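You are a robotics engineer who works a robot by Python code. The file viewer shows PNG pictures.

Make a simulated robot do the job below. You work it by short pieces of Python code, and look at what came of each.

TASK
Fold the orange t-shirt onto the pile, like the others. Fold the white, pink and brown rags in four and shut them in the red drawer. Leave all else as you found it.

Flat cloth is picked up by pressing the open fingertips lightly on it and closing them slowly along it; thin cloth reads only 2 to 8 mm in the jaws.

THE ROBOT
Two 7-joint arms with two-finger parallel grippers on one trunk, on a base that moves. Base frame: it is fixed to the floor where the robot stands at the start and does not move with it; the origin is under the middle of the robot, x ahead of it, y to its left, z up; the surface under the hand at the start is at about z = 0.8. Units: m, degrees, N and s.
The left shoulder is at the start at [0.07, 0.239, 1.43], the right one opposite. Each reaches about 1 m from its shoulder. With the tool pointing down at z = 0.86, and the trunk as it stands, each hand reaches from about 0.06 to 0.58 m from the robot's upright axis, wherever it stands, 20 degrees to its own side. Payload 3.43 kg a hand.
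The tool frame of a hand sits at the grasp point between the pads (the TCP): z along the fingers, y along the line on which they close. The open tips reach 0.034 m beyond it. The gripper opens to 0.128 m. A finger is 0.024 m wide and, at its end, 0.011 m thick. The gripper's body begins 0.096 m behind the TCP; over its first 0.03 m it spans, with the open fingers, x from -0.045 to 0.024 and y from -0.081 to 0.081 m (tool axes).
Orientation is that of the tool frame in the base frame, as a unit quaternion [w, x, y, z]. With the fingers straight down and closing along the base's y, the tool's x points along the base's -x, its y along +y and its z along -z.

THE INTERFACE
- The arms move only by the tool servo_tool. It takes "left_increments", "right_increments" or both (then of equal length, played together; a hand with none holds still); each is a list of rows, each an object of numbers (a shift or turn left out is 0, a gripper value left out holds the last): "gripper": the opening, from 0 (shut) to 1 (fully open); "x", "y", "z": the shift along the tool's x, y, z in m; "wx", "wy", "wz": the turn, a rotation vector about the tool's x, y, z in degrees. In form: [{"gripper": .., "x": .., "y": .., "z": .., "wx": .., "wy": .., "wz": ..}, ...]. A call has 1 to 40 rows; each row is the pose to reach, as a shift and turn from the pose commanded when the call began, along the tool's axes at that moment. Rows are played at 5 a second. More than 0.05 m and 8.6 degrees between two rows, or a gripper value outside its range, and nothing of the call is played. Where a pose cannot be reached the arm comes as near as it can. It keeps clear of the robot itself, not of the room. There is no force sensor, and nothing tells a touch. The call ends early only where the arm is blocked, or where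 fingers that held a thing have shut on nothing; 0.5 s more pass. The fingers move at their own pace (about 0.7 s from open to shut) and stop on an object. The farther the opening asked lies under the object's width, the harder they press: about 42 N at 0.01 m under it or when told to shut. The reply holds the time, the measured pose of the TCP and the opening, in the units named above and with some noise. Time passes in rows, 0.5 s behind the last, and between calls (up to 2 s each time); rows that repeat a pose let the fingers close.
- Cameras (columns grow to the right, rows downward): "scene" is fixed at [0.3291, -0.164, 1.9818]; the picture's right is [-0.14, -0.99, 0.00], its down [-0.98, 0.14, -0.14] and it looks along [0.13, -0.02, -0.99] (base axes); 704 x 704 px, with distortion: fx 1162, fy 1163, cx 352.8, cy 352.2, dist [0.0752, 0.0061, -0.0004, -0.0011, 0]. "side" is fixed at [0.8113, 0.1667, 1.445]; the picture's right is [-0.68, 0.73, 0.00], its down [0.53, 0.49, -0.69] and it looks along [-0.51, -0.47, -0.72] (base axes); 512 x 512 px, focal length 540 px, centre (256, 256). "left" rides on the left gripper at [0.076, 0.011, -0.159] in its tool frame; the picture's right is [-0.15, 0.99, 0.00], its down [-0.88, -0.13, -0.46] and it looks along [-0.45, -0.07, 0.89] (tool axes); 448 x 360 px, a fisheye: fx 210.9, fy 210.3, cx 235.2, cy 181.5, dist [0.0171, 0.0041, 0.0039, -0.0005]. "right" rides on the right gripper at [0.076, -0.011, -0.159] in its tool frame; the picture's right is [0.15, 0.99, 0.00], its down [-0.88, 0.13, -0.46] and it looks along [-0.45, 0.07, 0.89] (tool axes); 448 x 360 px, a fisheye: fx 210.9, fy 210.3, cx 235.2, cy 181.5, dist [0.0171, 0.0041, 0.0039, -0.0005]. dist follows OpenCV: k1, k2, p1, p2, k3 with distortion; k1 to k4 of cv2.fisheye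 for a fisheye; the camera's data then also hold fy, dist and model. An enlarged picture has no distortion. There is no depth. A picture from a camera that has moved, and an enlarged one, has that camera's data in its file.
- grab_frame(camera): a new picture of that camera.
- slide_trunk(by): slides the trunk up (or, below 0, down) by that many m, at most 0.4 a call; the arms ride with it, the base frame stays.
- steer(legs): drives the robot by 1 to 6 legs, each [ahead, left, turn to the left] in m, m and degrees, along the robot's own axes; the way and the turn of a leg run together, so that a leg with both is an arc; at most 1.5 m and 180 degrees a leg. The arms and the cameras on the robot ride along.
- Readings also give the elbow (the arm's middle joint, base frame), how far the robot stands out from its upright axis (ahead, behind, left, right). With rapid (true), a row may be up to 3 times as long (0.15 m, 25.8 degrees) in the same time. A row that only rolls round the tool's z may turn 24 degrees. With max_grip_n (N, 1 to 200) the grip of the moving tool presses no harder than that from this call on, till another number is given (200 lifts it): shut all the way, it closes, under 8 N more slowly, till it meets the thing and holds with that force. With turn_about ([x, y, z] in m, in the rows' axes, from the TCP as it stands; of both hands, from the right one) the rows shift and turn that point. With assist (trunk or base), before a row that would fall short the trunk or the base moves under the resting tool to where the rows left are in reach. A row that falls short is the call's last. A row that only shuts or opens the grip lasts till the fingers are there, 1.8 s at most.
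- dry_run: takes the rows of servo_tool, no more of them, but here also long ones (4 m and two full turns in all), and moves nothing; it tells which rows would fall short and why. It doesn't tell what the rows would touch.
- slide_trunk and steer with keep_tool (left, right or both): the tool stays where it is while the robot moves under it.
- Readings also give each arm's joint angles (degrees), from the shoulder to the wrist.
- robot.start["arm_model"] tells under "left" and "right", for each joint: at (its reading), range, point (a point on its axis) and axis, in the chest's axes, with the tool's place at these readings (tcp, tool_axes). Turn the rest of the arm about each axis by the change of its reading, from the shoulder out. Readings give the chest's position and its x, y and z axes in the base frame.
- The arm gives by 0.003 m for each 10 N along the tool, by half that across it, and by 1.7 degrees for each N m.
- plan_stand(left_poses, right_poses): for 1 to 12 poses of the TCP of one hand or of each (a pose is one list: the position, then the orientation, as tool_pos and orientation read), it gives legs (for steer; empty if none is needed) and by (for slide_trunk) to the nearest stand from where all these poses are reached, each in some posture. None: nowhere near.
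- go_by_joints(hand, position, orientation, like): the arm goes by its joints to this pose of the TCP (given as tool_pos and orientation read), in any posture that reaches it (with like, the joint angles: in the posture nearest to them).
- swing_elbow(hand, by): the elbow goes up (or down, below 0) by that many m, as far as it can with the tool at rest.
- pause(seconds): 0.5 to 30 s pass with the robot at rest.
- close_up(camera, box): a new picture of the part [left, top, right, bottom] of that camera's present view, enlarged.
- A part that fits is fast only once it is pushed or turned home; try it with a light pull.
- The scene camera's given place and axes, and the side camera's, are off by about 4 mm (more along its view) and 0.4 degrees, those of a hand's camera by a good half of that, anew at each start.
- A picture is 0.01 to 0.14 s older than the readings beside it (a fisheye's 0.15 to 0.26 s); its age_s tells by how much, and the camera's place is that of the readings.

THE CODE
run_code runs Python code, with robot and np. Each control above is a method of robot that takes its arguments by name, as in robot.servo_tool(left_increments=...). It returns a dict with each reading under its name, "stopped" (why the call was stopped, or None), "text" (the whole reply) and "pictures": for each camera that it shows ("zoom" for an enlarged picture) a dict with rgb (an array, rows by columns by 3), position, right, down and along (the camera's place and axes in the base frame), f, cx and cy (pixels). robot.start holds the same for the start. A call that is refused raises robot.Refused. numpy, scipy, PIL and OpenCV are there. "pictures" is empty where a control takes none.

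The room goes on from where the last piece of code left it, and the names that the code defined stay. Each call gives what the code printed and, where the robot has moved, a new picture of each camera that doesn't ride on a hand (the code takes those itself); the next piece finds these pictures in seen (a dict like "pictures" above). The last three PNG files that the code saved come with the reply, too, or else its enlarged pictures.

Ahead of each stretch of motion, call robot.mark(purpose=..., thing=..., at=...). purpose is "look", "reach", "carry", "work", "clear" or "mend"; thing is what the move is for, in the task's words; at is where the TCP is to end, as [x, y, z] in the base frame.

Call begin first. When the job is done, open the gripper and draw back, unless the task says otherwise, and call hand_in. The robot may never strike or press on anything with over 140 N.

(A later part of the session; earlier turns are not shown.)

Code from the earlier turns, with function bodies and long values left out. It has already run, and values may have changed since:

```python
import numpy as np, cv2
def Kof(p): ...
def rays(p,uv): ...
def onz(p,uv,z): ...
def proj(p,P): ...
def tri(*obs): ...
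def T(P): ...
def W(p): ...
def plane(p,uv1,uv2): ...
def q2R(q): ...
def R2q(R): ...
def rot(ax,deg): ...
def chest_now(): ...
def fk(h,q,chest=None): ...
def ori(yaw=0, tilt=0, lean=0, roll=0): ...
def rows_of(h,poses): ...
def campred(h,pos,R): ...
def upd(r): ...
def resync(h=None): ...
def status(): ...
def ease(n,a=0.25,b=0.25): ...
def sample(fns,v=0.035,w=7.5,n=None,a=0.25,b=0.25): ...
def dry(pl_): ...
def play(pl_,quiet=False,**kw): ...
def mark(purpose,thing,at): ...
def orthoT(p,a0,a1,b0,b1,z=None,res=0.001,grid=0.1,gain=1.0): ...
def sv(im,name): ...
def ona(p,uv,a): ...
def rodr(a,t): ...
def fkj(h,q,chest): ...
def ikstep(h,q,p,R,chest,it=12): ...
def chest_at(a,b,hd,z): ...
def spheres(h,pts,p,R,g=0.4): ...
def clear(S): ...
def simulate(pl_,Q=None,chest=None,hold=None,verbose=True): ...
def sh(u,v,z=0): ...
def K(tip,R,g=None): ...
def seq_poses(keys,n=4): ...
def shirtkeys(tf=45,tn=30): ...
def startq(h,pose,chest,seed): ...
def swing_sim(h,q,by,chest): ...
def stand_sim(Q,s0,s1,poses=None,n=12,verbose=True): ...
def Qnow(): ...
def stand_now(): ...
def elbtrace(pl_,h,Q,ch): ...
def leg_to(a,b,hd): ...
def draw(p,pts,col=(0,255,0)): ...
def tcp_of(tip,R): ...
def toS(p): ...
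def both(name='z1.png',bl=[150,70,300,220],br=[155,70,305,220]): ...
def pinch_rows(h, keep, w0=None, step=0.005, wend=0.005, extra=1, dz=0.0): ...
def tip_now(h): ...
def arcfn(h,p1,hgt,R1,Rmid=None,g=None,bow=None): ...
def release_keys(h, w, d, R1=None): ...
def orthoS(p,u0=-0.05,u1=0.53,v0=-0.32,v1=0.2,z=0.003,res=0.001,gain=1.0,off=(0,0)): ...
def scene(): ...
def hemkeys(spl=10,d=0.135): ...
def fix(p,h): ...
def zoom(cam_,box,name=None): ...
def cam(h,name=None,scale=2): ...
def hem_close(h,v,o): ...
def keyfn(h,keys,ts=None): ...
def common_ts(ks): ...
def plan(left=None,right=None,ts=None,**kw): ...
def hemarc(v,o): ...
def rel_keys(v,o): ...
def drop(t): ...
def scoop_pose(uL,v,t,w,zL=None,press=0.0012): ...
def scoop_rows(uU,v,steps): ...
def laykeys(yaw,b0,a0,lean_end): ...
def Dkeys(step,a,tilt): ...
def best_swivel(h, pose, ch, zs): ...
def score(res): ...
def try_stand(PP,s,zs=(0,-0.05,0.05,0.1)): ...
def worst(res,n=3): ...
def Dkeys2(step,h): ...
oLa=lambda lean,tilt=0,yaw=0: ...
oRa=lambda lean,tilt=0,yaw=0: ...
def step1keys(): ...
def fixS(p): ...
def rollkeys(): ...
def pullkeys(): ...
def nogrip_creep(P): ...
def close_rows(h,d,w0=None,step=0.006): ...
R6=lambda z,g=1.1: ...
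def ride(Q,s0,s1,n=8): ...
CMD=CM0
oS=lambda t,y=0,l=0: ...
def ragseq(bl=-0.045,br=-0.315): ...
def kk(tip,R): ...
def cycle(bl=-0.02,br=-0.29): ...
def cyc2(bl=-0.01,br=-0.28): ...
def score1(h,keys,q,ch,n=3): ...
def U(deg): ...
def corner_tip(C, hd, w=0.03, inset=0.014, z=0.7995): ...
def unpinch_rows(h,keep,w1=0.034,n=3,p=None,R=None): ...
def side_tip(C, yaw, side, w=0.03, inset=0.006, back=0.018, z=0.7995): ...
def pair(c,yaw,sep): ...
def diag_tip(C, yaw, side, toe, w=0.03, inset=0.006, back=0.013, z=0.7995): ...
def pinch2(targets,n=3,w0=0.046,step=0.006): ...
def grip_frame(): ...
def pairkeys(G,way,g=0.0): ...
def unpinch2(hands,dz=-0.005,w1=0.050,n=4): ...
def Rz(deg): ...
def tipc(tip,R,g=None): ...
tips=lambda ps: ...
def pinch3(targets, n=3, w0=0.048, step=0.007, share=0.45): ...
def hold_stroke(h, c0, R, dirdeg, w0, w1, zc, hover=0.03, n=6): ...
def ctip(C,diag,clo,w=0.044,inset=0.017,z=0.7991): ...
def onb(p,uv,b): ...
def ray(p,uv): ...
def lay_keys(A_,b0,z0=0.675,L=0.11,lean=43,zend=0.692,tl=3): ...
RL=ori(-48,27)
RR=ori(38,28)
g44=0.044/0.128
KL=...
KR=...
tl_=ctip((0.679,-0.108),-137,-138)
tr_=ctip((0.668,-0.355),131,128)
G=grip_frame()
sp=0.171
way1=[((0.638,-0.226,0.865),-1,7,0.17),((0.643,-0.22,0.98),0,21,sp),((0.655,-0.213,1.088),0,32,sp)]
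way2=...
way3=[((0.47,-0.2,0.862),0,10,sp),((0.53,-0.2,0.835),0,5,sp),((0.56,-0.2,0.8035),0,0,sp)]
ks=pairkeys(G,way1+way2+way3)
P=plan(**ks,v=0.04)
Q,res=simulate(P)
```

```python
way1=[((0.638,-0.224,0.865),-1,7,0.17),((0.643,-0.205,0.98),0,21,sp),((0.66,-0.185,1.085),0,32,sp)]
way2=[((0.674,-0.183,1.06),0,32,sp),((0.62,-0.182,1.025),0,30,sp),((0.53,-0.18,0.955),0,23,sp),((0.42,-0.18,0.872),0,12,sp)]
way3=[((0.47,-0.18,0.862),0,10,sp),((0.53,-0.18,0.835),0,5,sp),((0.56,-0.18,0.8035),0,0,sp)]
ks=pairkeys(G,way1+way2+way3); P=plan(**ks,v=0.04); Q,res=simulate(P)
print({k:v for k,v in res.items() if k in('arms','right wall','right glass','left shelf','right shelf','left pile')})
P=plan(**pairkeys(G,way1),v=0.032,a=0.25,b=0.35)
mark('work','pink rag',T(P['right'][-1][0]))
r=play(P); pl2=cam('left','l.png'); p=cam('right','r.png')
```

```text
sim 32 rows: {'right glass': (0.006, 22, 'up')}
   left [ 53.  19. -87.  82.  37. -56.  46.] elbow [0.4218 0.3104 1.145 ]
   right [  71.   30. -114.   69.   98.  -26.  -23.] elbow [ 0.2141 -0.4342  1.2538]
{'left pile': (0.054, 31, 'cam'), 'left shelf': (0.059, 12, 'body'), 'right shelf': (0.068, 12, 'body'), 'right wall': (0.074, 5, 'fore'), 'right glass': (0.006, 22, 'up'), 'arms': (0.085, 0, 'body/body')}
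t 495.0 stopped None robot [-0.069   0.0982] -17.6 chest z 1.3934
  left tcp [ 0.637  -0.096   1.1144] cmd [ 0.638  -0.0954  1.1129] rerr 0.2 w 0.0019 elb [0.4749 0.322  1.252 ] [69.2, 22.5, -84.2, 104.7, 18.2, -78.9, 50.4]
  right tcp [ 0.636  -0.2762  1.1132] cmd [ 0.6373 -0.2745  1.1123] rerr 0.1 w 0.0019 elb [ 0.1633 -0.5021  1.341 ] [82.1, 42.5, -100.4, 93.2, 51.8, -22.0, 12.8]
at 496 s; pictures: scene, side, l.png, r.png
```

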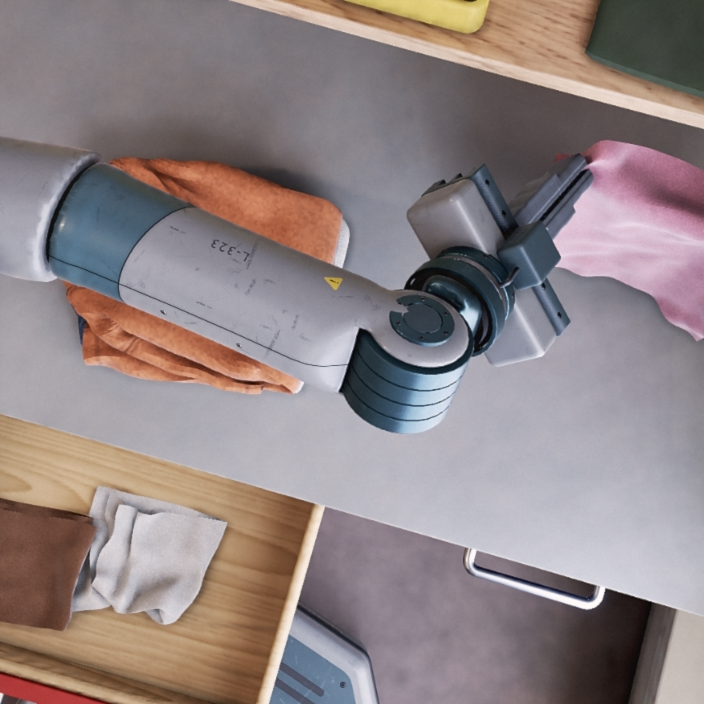

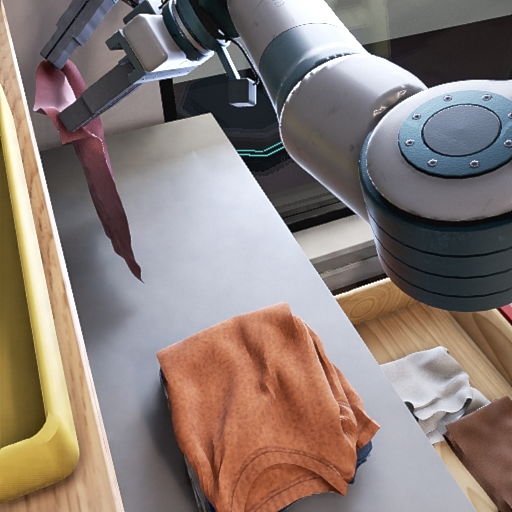

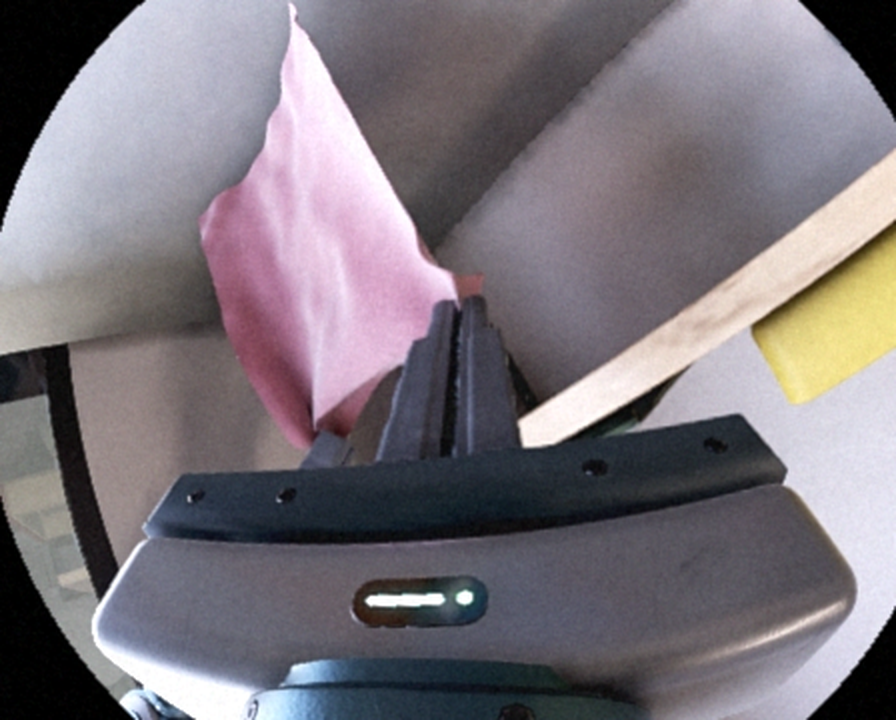

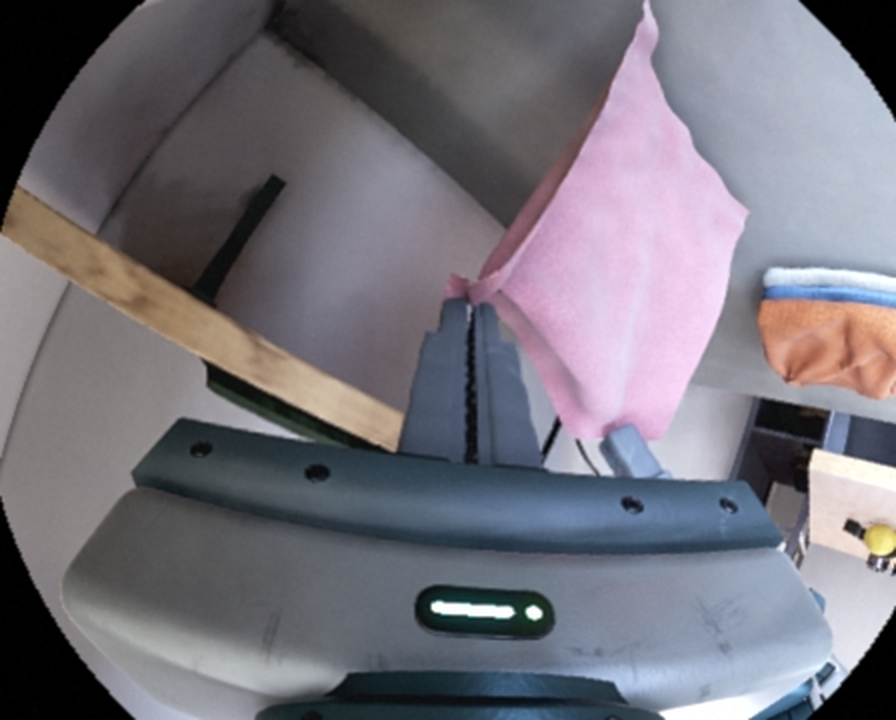

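```python
X,e=tri((pl2,(146,2)),(p,(374,106)),(seen['side'],(143,283))); print(T(X),e)
X,e=tri((pl2,(99.5,110)),(p,(323.5,0))); print(T(X),e)
print(tip_now('left'),tip_now('right'))
```

```text
[ 0.6233 -0.0638  0.8395] [0.0024137256771663844, 0.0011658167139288193, 0.0017090756716511672]
[ 0.6163 -0.2887  0.834 ] [0.0036681503976687866, 0.003668150397668742]
[ 0.66   -0.0995  1.085 ] [ 0.66   -0.2705  1.085 ]
at 496 s; pictures: none, as the robot has not moved
```

```python
way2=[((0.684,-0.183,1.063),0,36,sp),((0.64,-0.182,1.046),0,36,sp),((0.585,-0.181,1.028),0,32,sp),((0.507,-0.18,0.968),0,23,sp),((0.425,-0.18,0.874),0,12,sp)]
P=plan(**pairkeys(G,way2),v=0.026,a=0.15,b=0.25); Q,res=simulate(P)
r=play(P); pl2=cam('left','l.png'); p=cam('right','r.png'); s=fixS(scene())
sv(np.hstack([orthoT(pl2,0.35,0.72,-0.36,0.0,z=0.803,res=0.001,grid=0.05),orthoT(p,0.35,0.72,-0.36,0.0,z=0.803,res=0.001,grid=0.05),orthoT(s,0.35,0.72,-0.36,0.0,z=0.803,res=0.001,grid=0.05)]),'o.png')
```

```text
sim 18 rows: {'right glass': (0.005, 12, 'up')}
   left [ 47.  18. -91. 112.  12. -84.  64.] elbow [0.3948 0.3146 1.1103]
   right [  60.   54. -100.  109.   40.  -29.   18.] elbow [ 0.0531 -0.5327  1.2523]
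t 501.1 stopped None robot [-0.0689  0.0982] -17.6 chest z 1.3942
  left tcp [ 0.4123 -0.0902  0.909 ] cmd [ 0.4139 -0.0904  0.9077] rerr 0.2 w 0.0019 elb [0.3939 0.312  1.113 ] [47.7, 17.9, -91.4, 112.0, 11.6, -84.4, 64.2]
  right tcp [ 0.4113 -0.2699  0.9073] cmd [ 0.413  -0.2695  0.9074] rerr 0.3 w 0.0019 elb [ 0.0509 -0.5326  1.249 ] [59.3, 54.3, -98.8, 109.2, 38.8, -30.1, 18.8]
at 501 s; pictures: scene, side, l.png, r.png, o.png
```

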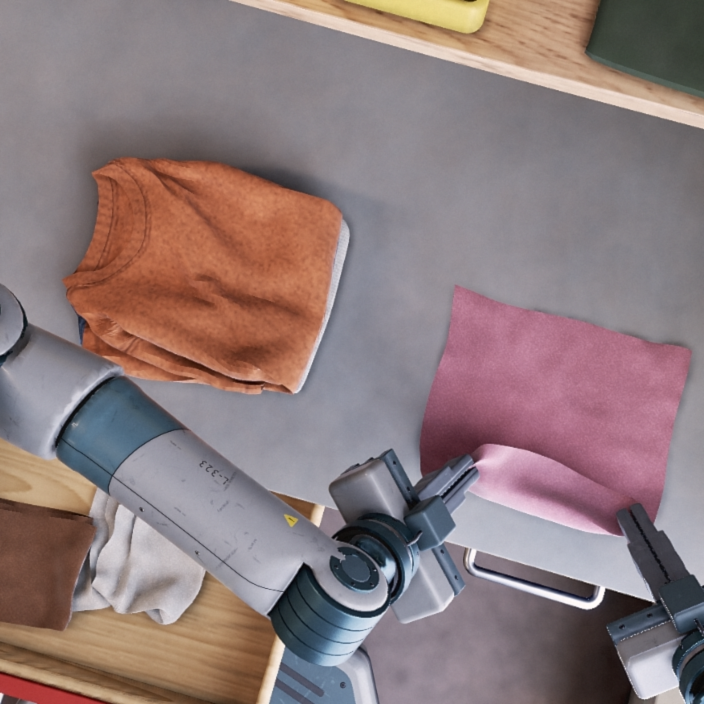

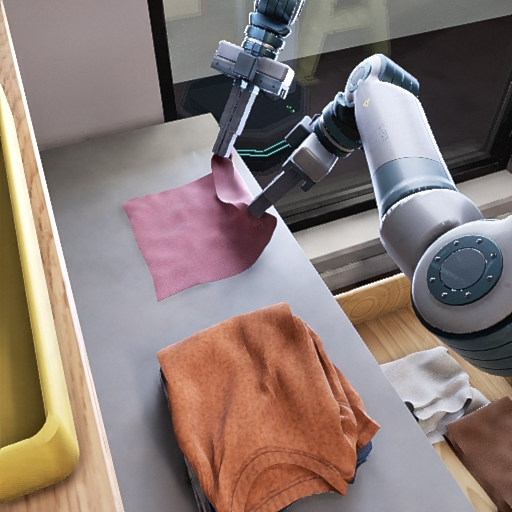

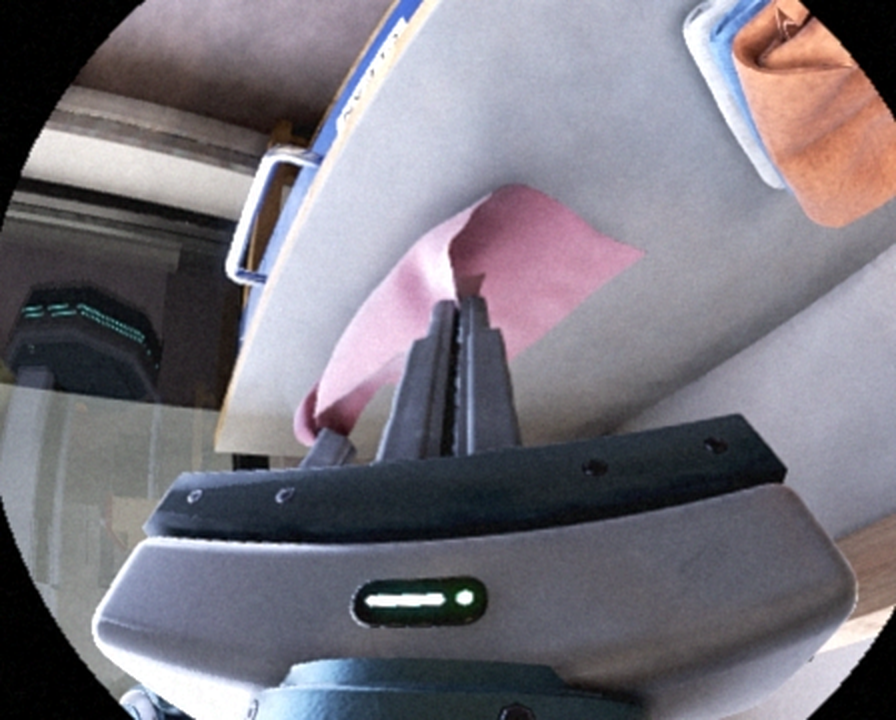

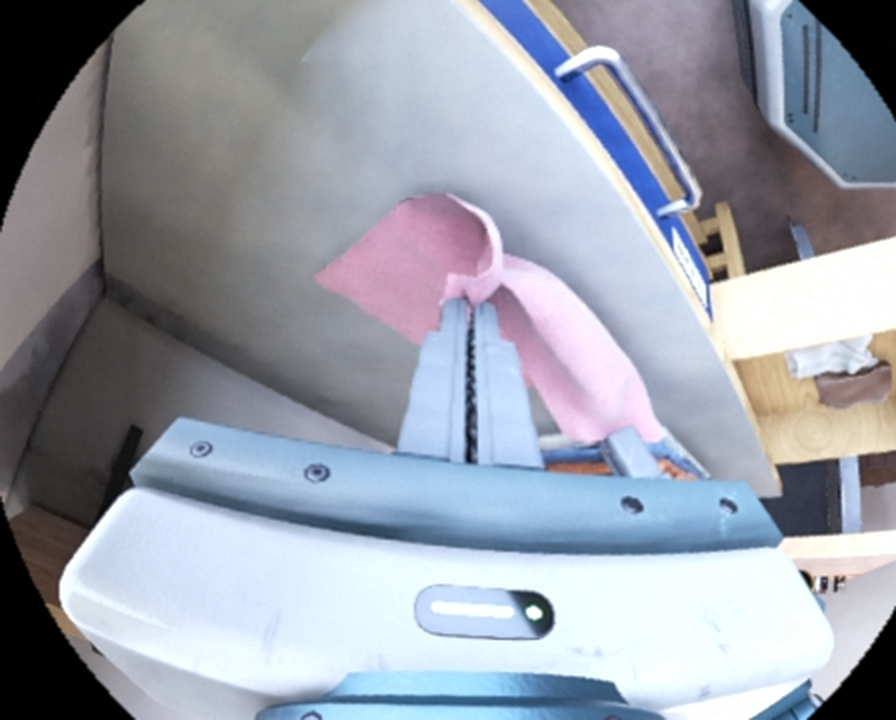

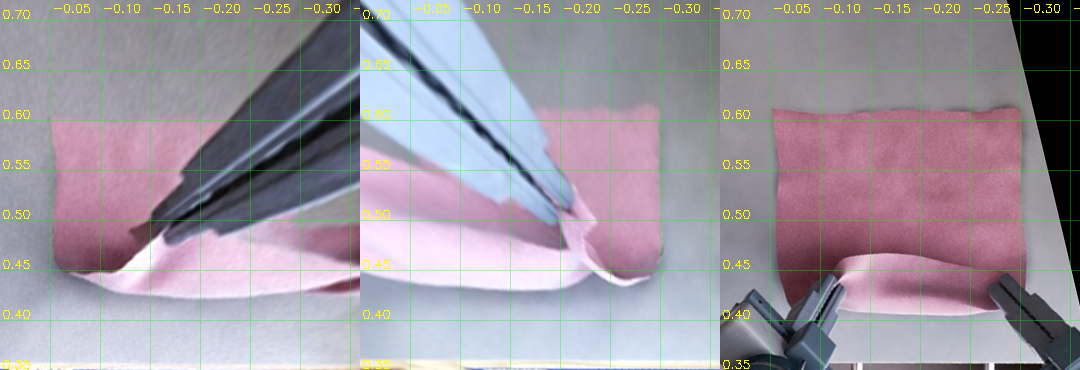

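```python
way3=[((0.475,-0.178,0.868),0,11,sp),((0.535,-0.176,0.846),0,8,sp),((0.578,-0.175,0.818),0,3,0.170),((0.571,-0.175,0.8040),0,0,0.169)]
P=plan(**pairkeys(G,way3),v=0.02,a=0.2,b=0.4); Q,res=simulate(P); print(res['left pile'])
r=play(P); pl2=cam('left','l.png'); p=cam('right','r.png'); s=fixS(scene())
sv(np.hstack([orthoT(pl2,0.40,0.68,-0.34,-0.02,z=0.805,res=0.0008,grid=0.05),orthoT(p,0.40,0.68,-0.34,-0.02,z=0.805,res=0.0008,grid=0.05),orthoT(s,0.40,0.68,-0.34,-0.02,z=0.805,res=0.0008,grid=0.05)]),'o.png')
```

```text
sim 15 rows: {'right glass': (0.009, 0, 'up')}
   left [ 54.  19. -87.  81.  38. -55.  44.] elbow [0.4228 0.3111 1.1493]
   right [  68.   29. -109.   67.   96.  -29.  -24.] elbow [ 0.2144 -0.426   1.2415]
(0.052, 14, 'cam')
t 505.5 stopped None robot [-0.0689  0.0982] -17.6 chest z 1.3943
  left tcp [ 0.5661 -0.0858  0.8408] cmd [ 0.5671 -0.0864  0.8393] rerr 0.3 w 0.0019 elb [0.422  0.3104 1.15  ] [53.7, 19.0, -87.2, 81.7, 37.0, -56.0, 45.2]
  right tcp [ 0.5655 -0.2638  0.8395] cmd [ 0.5662 -0.2635  0.8392] rerr 0.4 w 0.0019 elb [ 0.2138 -0.4291  1.244 ] [68.9, 29.0, -109.8, 67.6, 94.7, -28.2, -22.3]
at 506 s; pictures: scene, side, l.png, r.png, o.png
```

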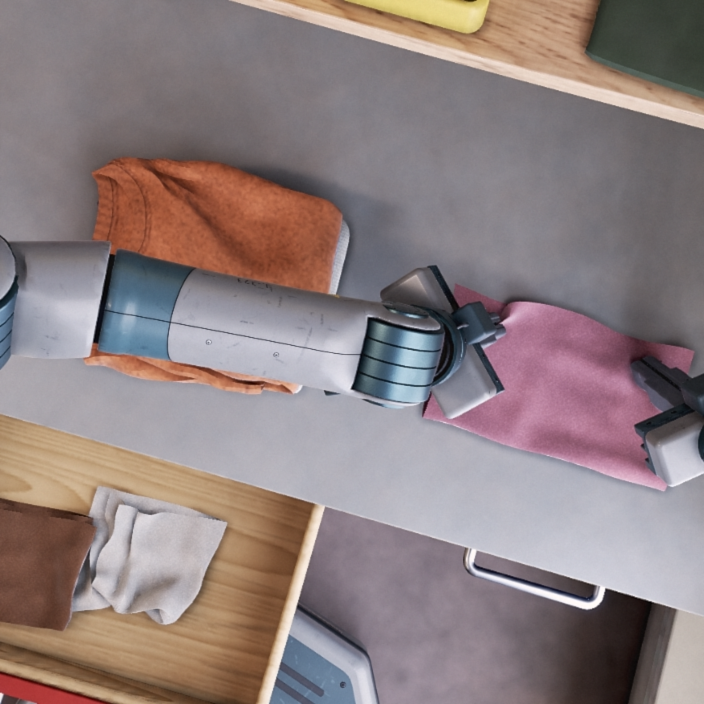

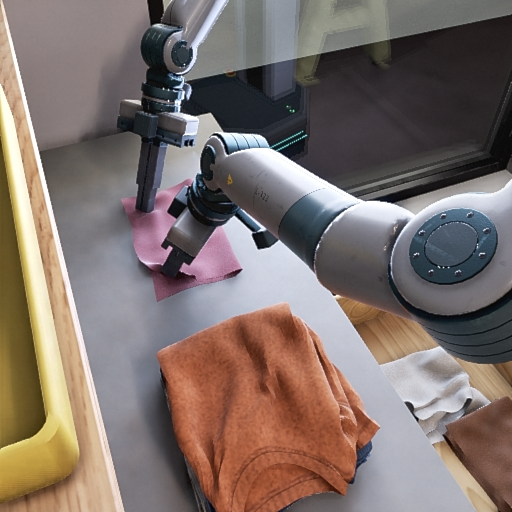

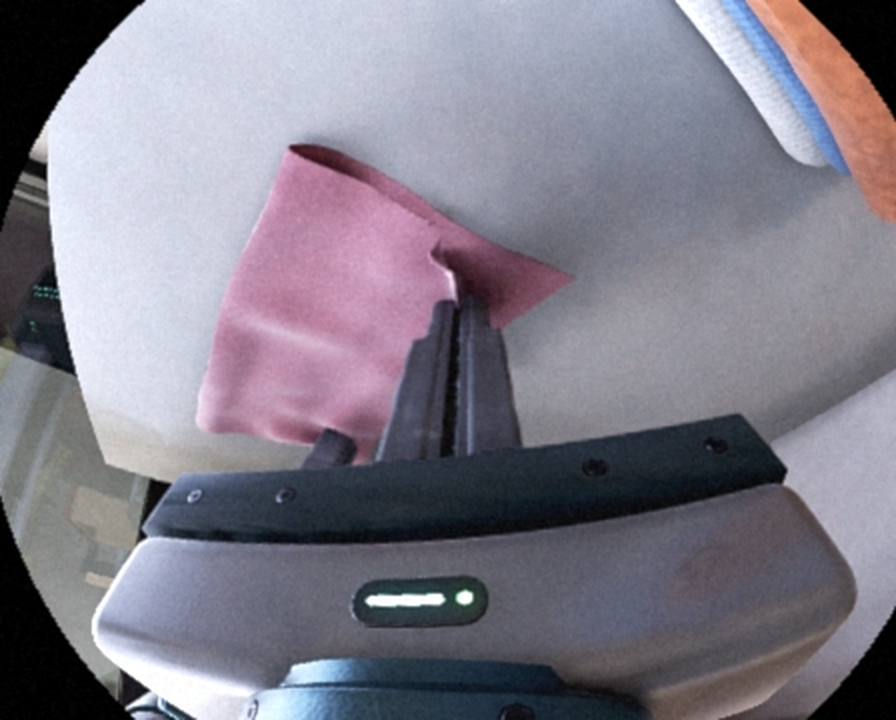

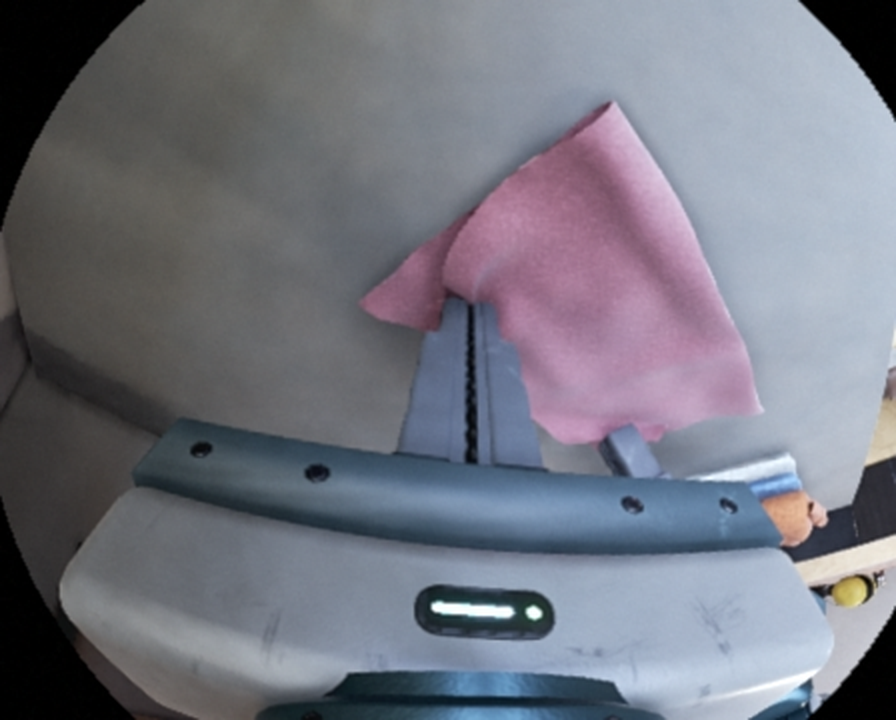

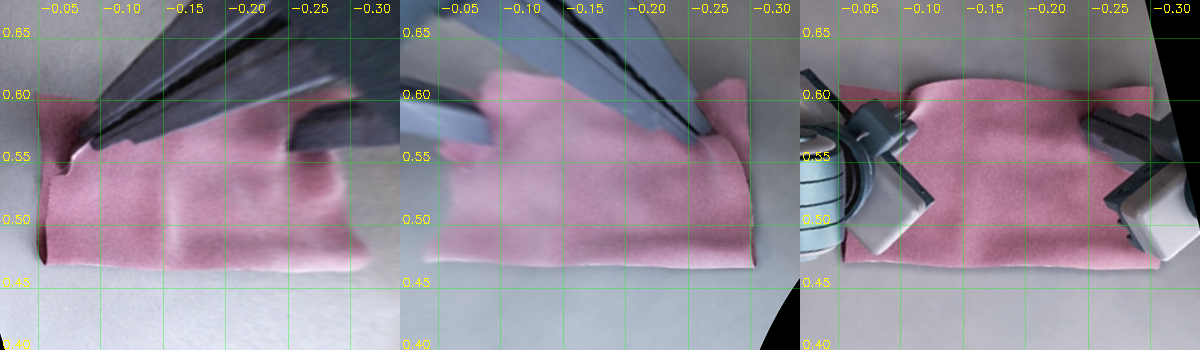

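```python
P=unpinch2({'left':U(-135),'right':U(135)},dz=-0.0032,w1=0.050,n=5)
mark('clear','pink rag',T(P['right'][-1][0])+[0,0,0.03])
r=play(P); za,zb=both('z1.png')
```

```text
t 508.0 stopped None robot [-0.0689  0.0982] -17.6 chest z 1.3944
  left tcp [ 0.5835 -0.0705  0.8375] cmd [ 0.5841 -0.0702  0.8361] rerr 0.2 w 0.0503 elb [0.4243 0.3201 1.153 ] [53.9, 20.2, -86.8, 79.7, 39.0, -53.8, 42.3]
  right tcp [ 0.5805 -0.2812  0.8379] cmd [ 0.5812 -0.2816  0.836 ] rerr 0.6 w 0.0503 elb [ 0.2146 -0.4211  1.232 ] [66.7, 27.9, -105.1, 61.1, 100.3, -31.6, -32.0]
at 508 s; pictures: scene, side, z1.png
```

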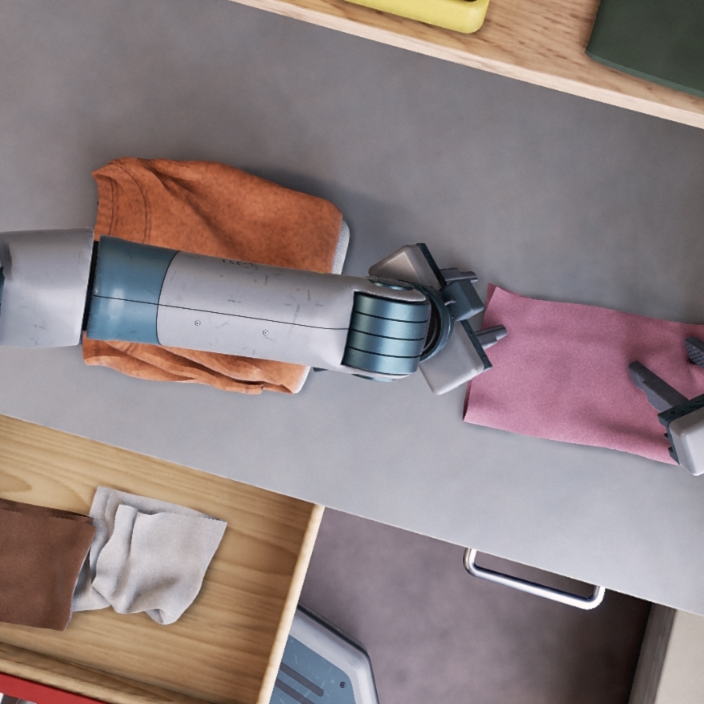

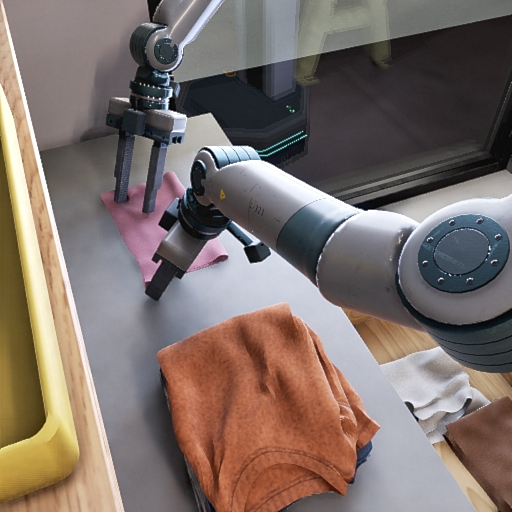

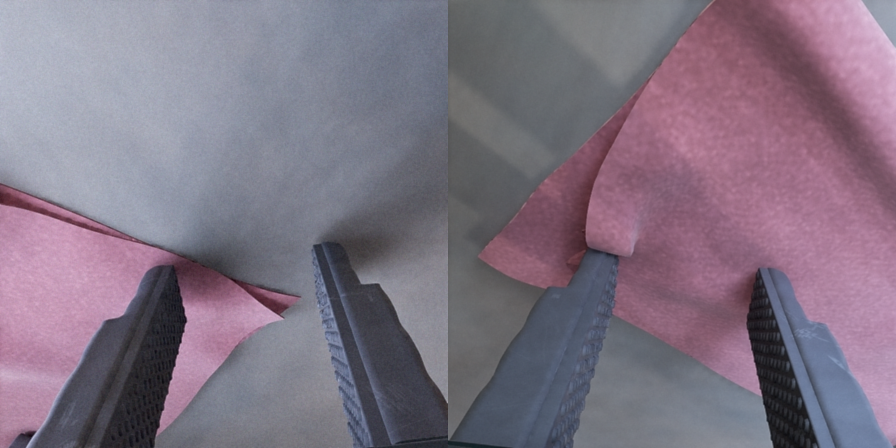

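```python
tL=tip_now('left'); tR=tip_now('right'); RLc=CMD['left'][1].copy(); RRc=CMD['right'][1].copy()
g50=0.05/0.128
KL=[K(tL+[0,0.002,0.035],RLc,g50),K((0.57,0.02,0.94),ori(-38,24),g50),K((0.51,0.24,0.985),ori(-20,16),g50),K((0.45,0.42,0.97),ori(-5,8),g50)]
KR=[K(tR+[0,0,0.02],RRc,g50),K(tR+[-0.004,0,0.035],RRc,g50),K(tR+[-0.004,0,0.035],RRc,g50)]
P=plan(left=keyfn('left',KL,[0.14,0.42,0.72,1.0]),right=keyfn('right',KR,[0.14,0.3,1.0]),v=0.047,a=0.25,b=0.3)
Q,res=simulate(P); print({k:v for k,v in res.items() if k in('arms','left pile','left bench','left earm','left shelf')}); r_=dry(P)
```

```text
sim 23 rows: {'left lim': (13.858, 18, 'j4'), 'left pile': (0.045, 0, 'cam')}
   left [ 53.  85. -79. 129.  63. -68.  62.] elbow [0.2546 0.6973 1.3558]
   right [  70.   31. -107.   67.   98.  -33.  -27.] elbow [ 0.2118 -0.4359  1.2573]
{'left pile': (0.045, 0, 'cam'), 'left shelf': (0.102, 8, 'body'), 'left bench': (0.187, 22, 'body'), 'left earm': (0.169, 22, 'body'), 'arms': (0.12, 0, 'body/body')}
23 rows: every row is in reach
at 508 s; pictures: scene, side
```

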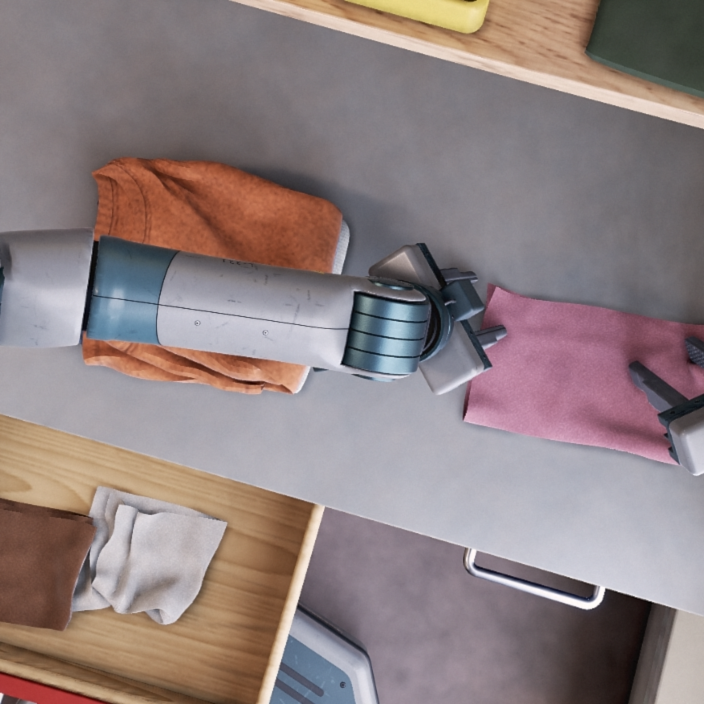

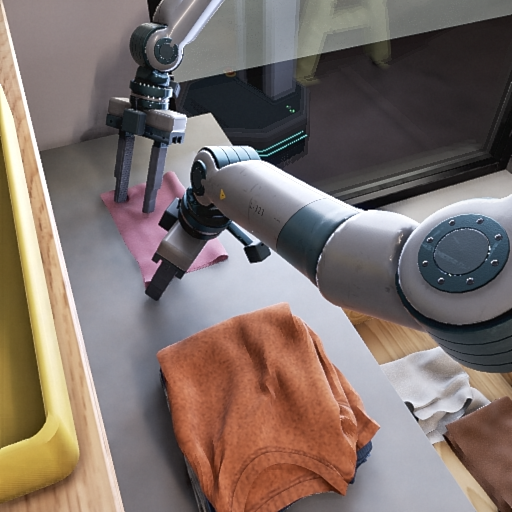

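```python
KL=[K(tL+[0.002,0.002,0.035],RLc,g50),K((0.635,0.01,0.925),ori(-40,30),g50),K((0.67,0.17,0.95),ori(-33,36),g50),K((0.68,0.29,0.945),ori(-28,38),g50)]
P=plan(left=keyfn('left',KL,[0.16,0.46,0.75,1.0]),right=keyfn('right',KR,[0.16,0.36,1.0]),v=0.047,a=0.25,b=0.3)
Q,res=simulate(P); print({k:v for k,v in res.items() if k in('arms','left pile','left bench','left earm','left shelf')})
if res['left shelf'][0]>0.025 and res['left pile'][0]>0.03:
    mark('clear','pink rag',T(P['left'][-1][0]))
    r=play(P); p=cam('right','r.png'); zr=zoom('right',[150,60,310,220],'z1.png'); s=fixS(scene())
    sv(np.hstack([orthoT(p,0.42,0.70,-0.38,-0.05,z=0.805,res=0.0006,grid=0.05),orthoT(s,0.42,0.70,-0.38,-0.05,z=0.805,res=0.0006,grid=0.05)]),'o.png')
```

```text
sim 17 rows: {'left pile': (0.046, 0, 'cam'), 'left shelf': (0.045, 10, 'body')}
   left [ 53.  66. -78. 105.  42. -42.  45.] elbow [0.3436 0.6208 1.2758]
   right [  70.   31. -107.   67.   98.  -33.  -27.] elbow [ 0.2118 -0.4359  1.2573]
{'left pile': (0.046, 0, 'cam'), 'left shelf': (0.045, 10, 'body'), 'left bench': (0.204, 16, 'cam'), 'left earm': (0.181, 12, 'up'), 'arms': (0.12, 0, 'body/body')}
t 512.5 stopped None robot [-0.0689  0.0982] -17.6 chest z 1.3936
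  left tcp [0.6688 0.2952 0.9792] cmd [0.6692 0.2958 0.9786] rerr 0.2 w 0.0503 elb [0.3418 0.6196 1.277 ] [52.9, 65.9, -77.7, 105.3, 41.7, -42.3, 45.7]
  right tcp [ 0.5761 -0.2818  0.8716] cmd [ 0.5772 -0.2816  0.871 ] rerr 0.4 w 0.0503 elb [ 0.2098 -0.4397  1.2559] [70.4, 30.8, -106.3, 67.7, 97.1, -32.8, -26.1]
at 512 s; pictures: scene, side, r.png, z1.png, o.png
```

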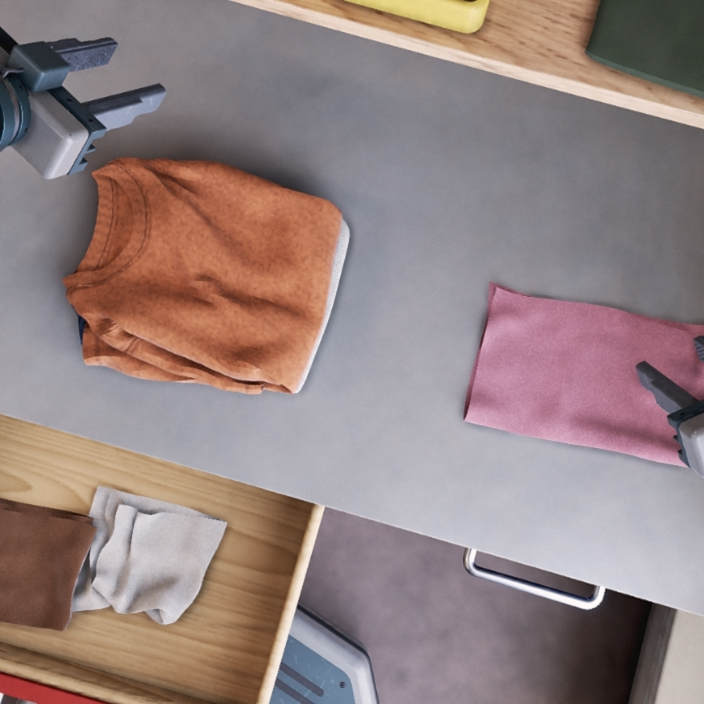

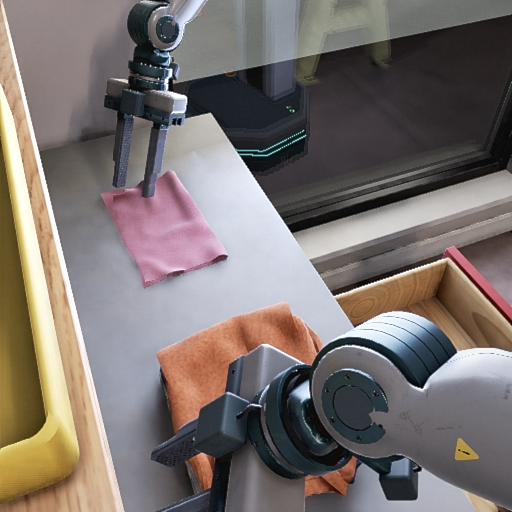

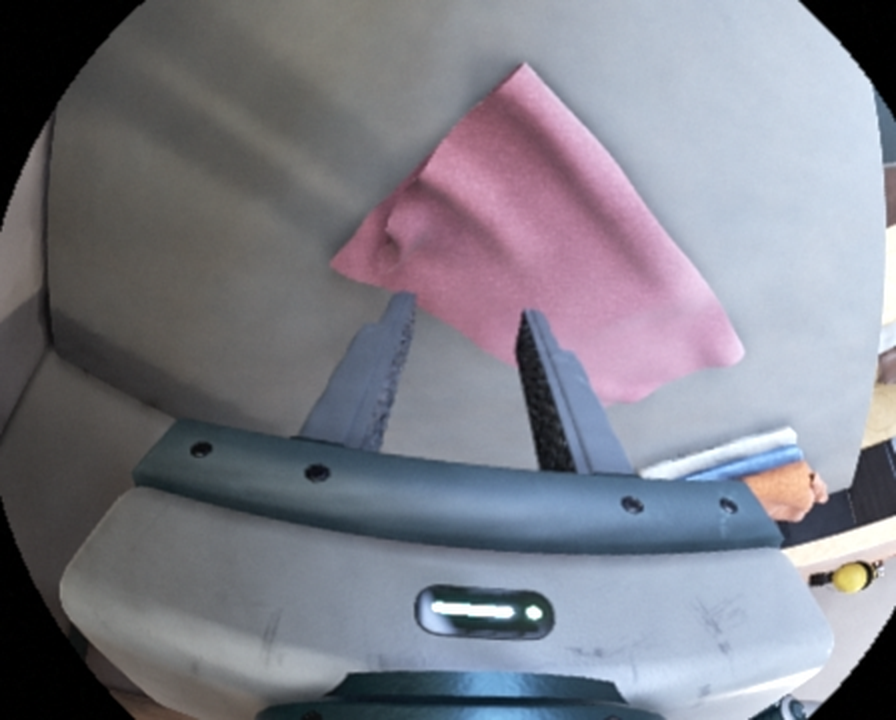

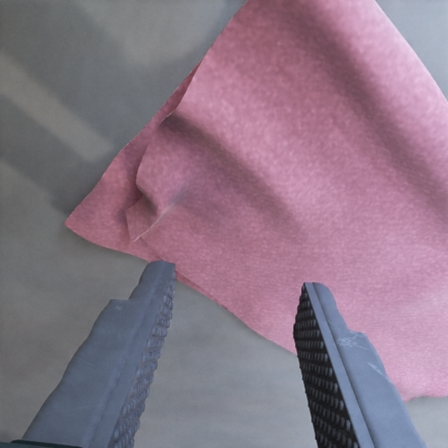

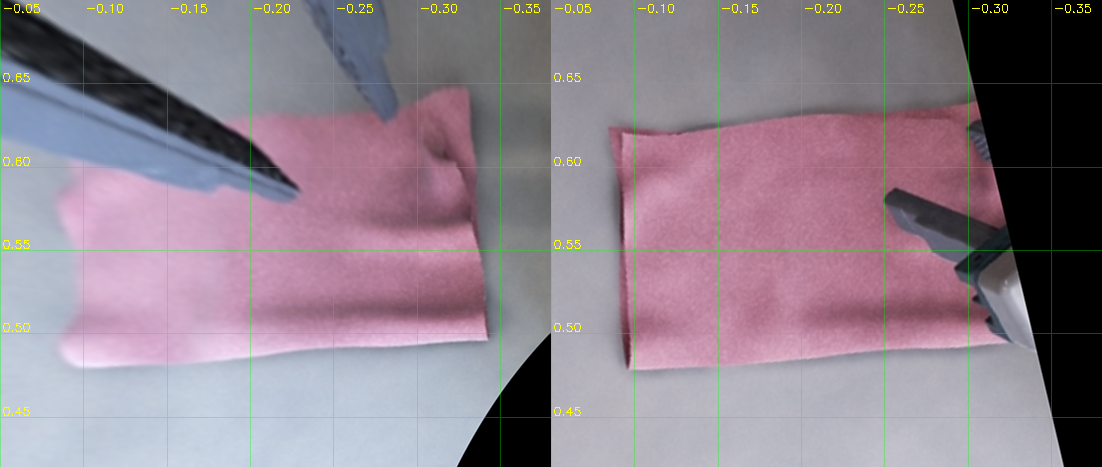

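```python
zr=zoom('right',[160,80,235,155],'z1.png'); zs=zoom('side',[90,160,180,250],'z2.png')
print(T(onz(p,[(166,132),(263,32),(372,178),(315,201)],0.804)))
print(T(onz(s,[(490,282),(496,289),(464,421)],0.804)))
```

```text
[[ 0.6465 -0.3282  0.804 ]
 [ 0.4964 -0.3411  0.804 ]
 [ 0.4814 -0.0885  0.804 ]
 [ 0.5831 -0.0832  0.804 ]]
[[ 0.6237 -0.0852  0.804 ]
 [ 0.6183 -0.0931  0.804 ]
 [ 0.478  -0.0969  0.804 ]]
at 512 s; pictures: z1.png, z2.png
```

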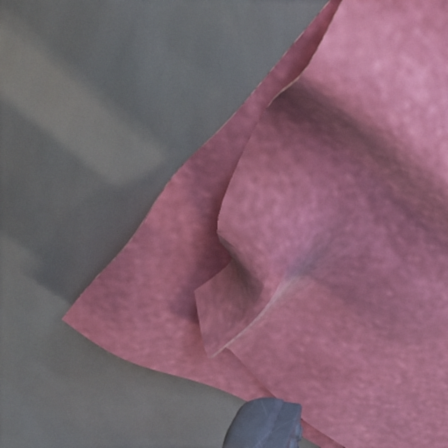

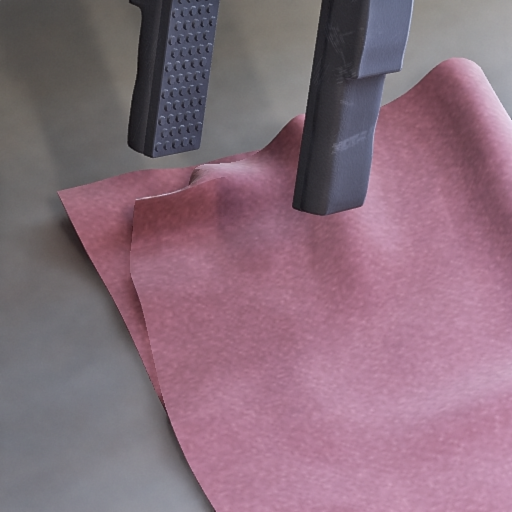

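```python
Rs=ori(4,8); w0=0.081; c_=np.array([0.549,-0.2135,0.7985])
P=plan(right=[K((0.56,-0.24,0.84),ori(15,14),0.072/0.128),K(c_+[0,0,0.018],Rs,w0/0.128),K(c_,Rs,w0/0.128)],v=0.02,a=0.2,b=0.4)
p_=P['right'][-1][0]; ws=list(np.linspace(w0,0.008,19)[1:])+[0.0]
drift=W(U(4))*0.00012
P['right']+=[(p_+drift*(i+1),Rs,w/0.128) for i,w in enumerate([w0]+ws)]
P['right']+=[(P['right'][-1][0]+np.array([0,0,0.001]),Rs,0.0)]
print(len(P['right'])); Q,res=simulate(P)
mark('reach','pink rag',T(p_))
r=play(P); p=cam('right','r.png'); zs=zoom('side',[90,150,240,300],'z2.png')
```

```text
30
sim 30 rows: {}
   right [  75.   16. -119.   66.   83.  -48.   37.] elbow [ 0.2824 -0.3512  1.268 ]
t 545.2 stopped None robot [-0.0689  0.0982] -17.6 chest z 1.3939
  left tcp [0.6683 0.2957 0.9797] cmd [0.6692 0.2958 0.9786] rerr 0.1 w 0.0503 elb [0.3422 0.6187 1.277 ] [52.9, 65.9, -77.7, 105.3, 41.7, -42.4, 45.8]
  right tcp [ 0.5551 -0.2129  0.8374] cmd [ 0.5557 -0.213   0.8344] rerr 0.4 w 0.0044 elb [ 0.2811 -0.3541  1.271 ] [75.0, 15.9, -118.9, 66.5, 82.6, -47.6, 37.6]
at 545 s; pictures: scene, side, r.png, z2.png
```

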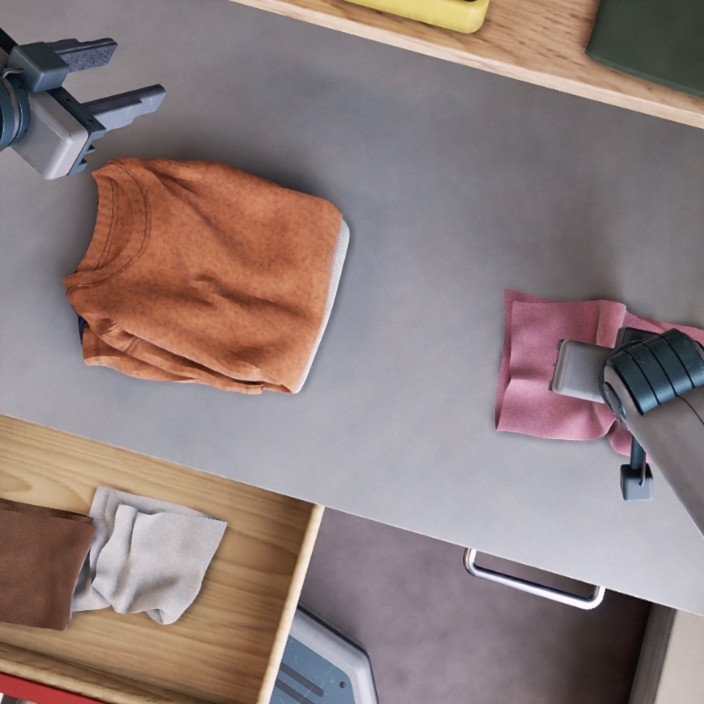

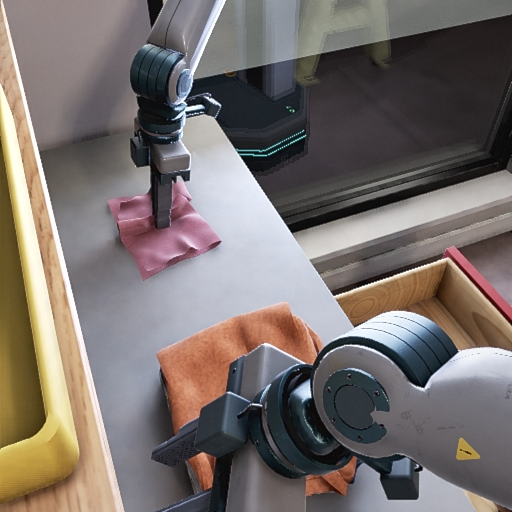

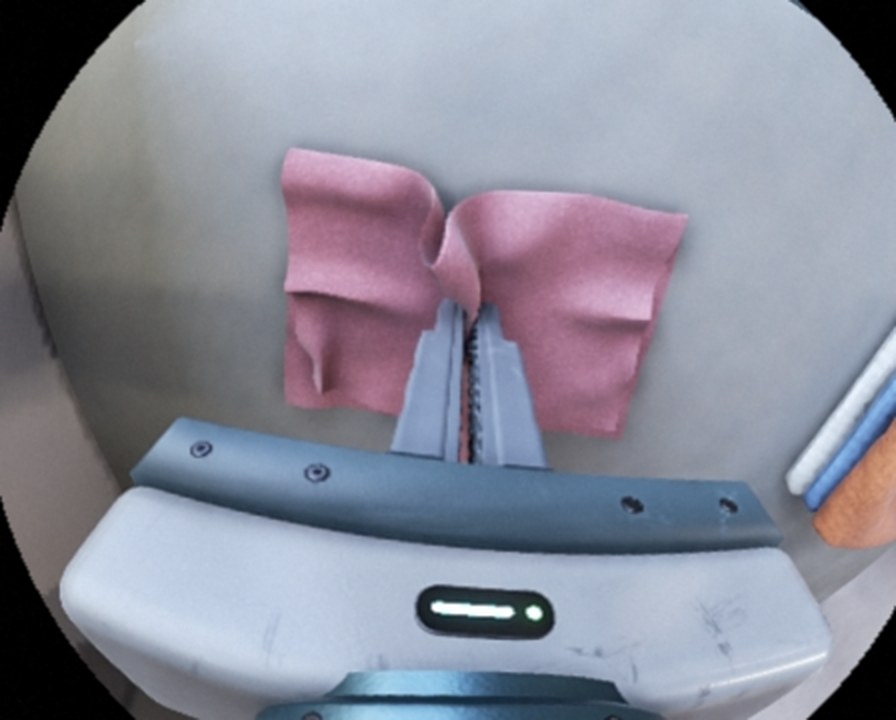

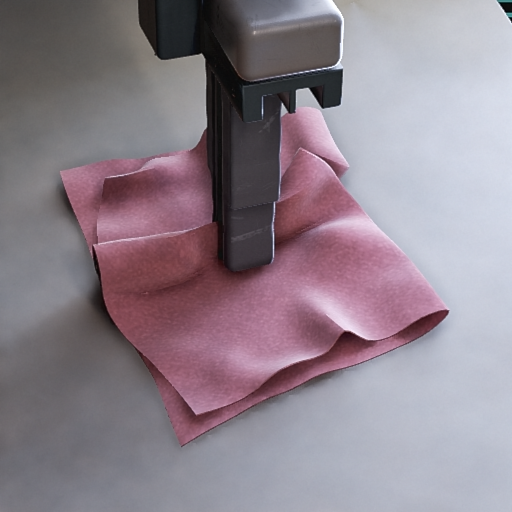

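```python
t0=tip_now('right'); print(t0)
P=plan(right=[K((t0[0],t0[1],0.845),Rs),K((t0[0]-0.004,t0[1]+0.005,0.895),ori(3,7,5)),K((0.49,-0.16,0.945),ori(1,6,22))],v=0.022,a=0.3,b=0.3)
Q,res=simulate(P)
mark('carry','pink rag',T(P['right'][-1][0]))
r=play(P)
sd=robot.grab_frame(camera='side')['pictures']['side']
tp=W(tip_now('right')); uv=proj(sd,tp[None])[0]; print(uv)
z=zoom('side',[int(uv[0]-80),int(uv[1]-70),int(uv[0]+90),int(uv[1]+100)],'z1.png')
p=cam('right'); zr=zoom('right',[150,50,310,210],'z3.png')
uv=proj(scene(),tp[None])[0]; zs=zoom('scene',[int(uv[0]-100),int(uv[1]-100),int(uv[0]+100),int(uv[1]+100)],'z2.png')
```

```text
[ 0.5514 -0.2133  0.7995]
sim 12 rows: {}
   right [  82.   32. -109.   91.   98.  -48.   35.] elbow [ 0.2218 -0.4497  1.3333]
t 548.2 stopped None robot [-0.0689  0.0982] -17.6 chest z 1.3938
  left tcp [0.6685 0.2955 0.9795] cmd [0.6692 0.2958 0.9786] rerr 0.1 w 0.0503 elb [0.3418 0.6196 1.277 ] [52.9, 66.0, -77.7, 105.3, 41.7, -42.3, 45.7]
  right tcp [ 0.4919 -0.173   0.9777] cmd [ 0.493  -0.1729  0.977 ] rerr 0.2 w 0.0026 elb [ 0.2226 -0.4536  1.337 ] [83.1, 32.1, -110.5, 91.7, 98.1, -47.1, 36.3]
[202.7586 168.6071]
at 549 s; pictures: scene, side, z1.png, z3.png, z2.png
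```

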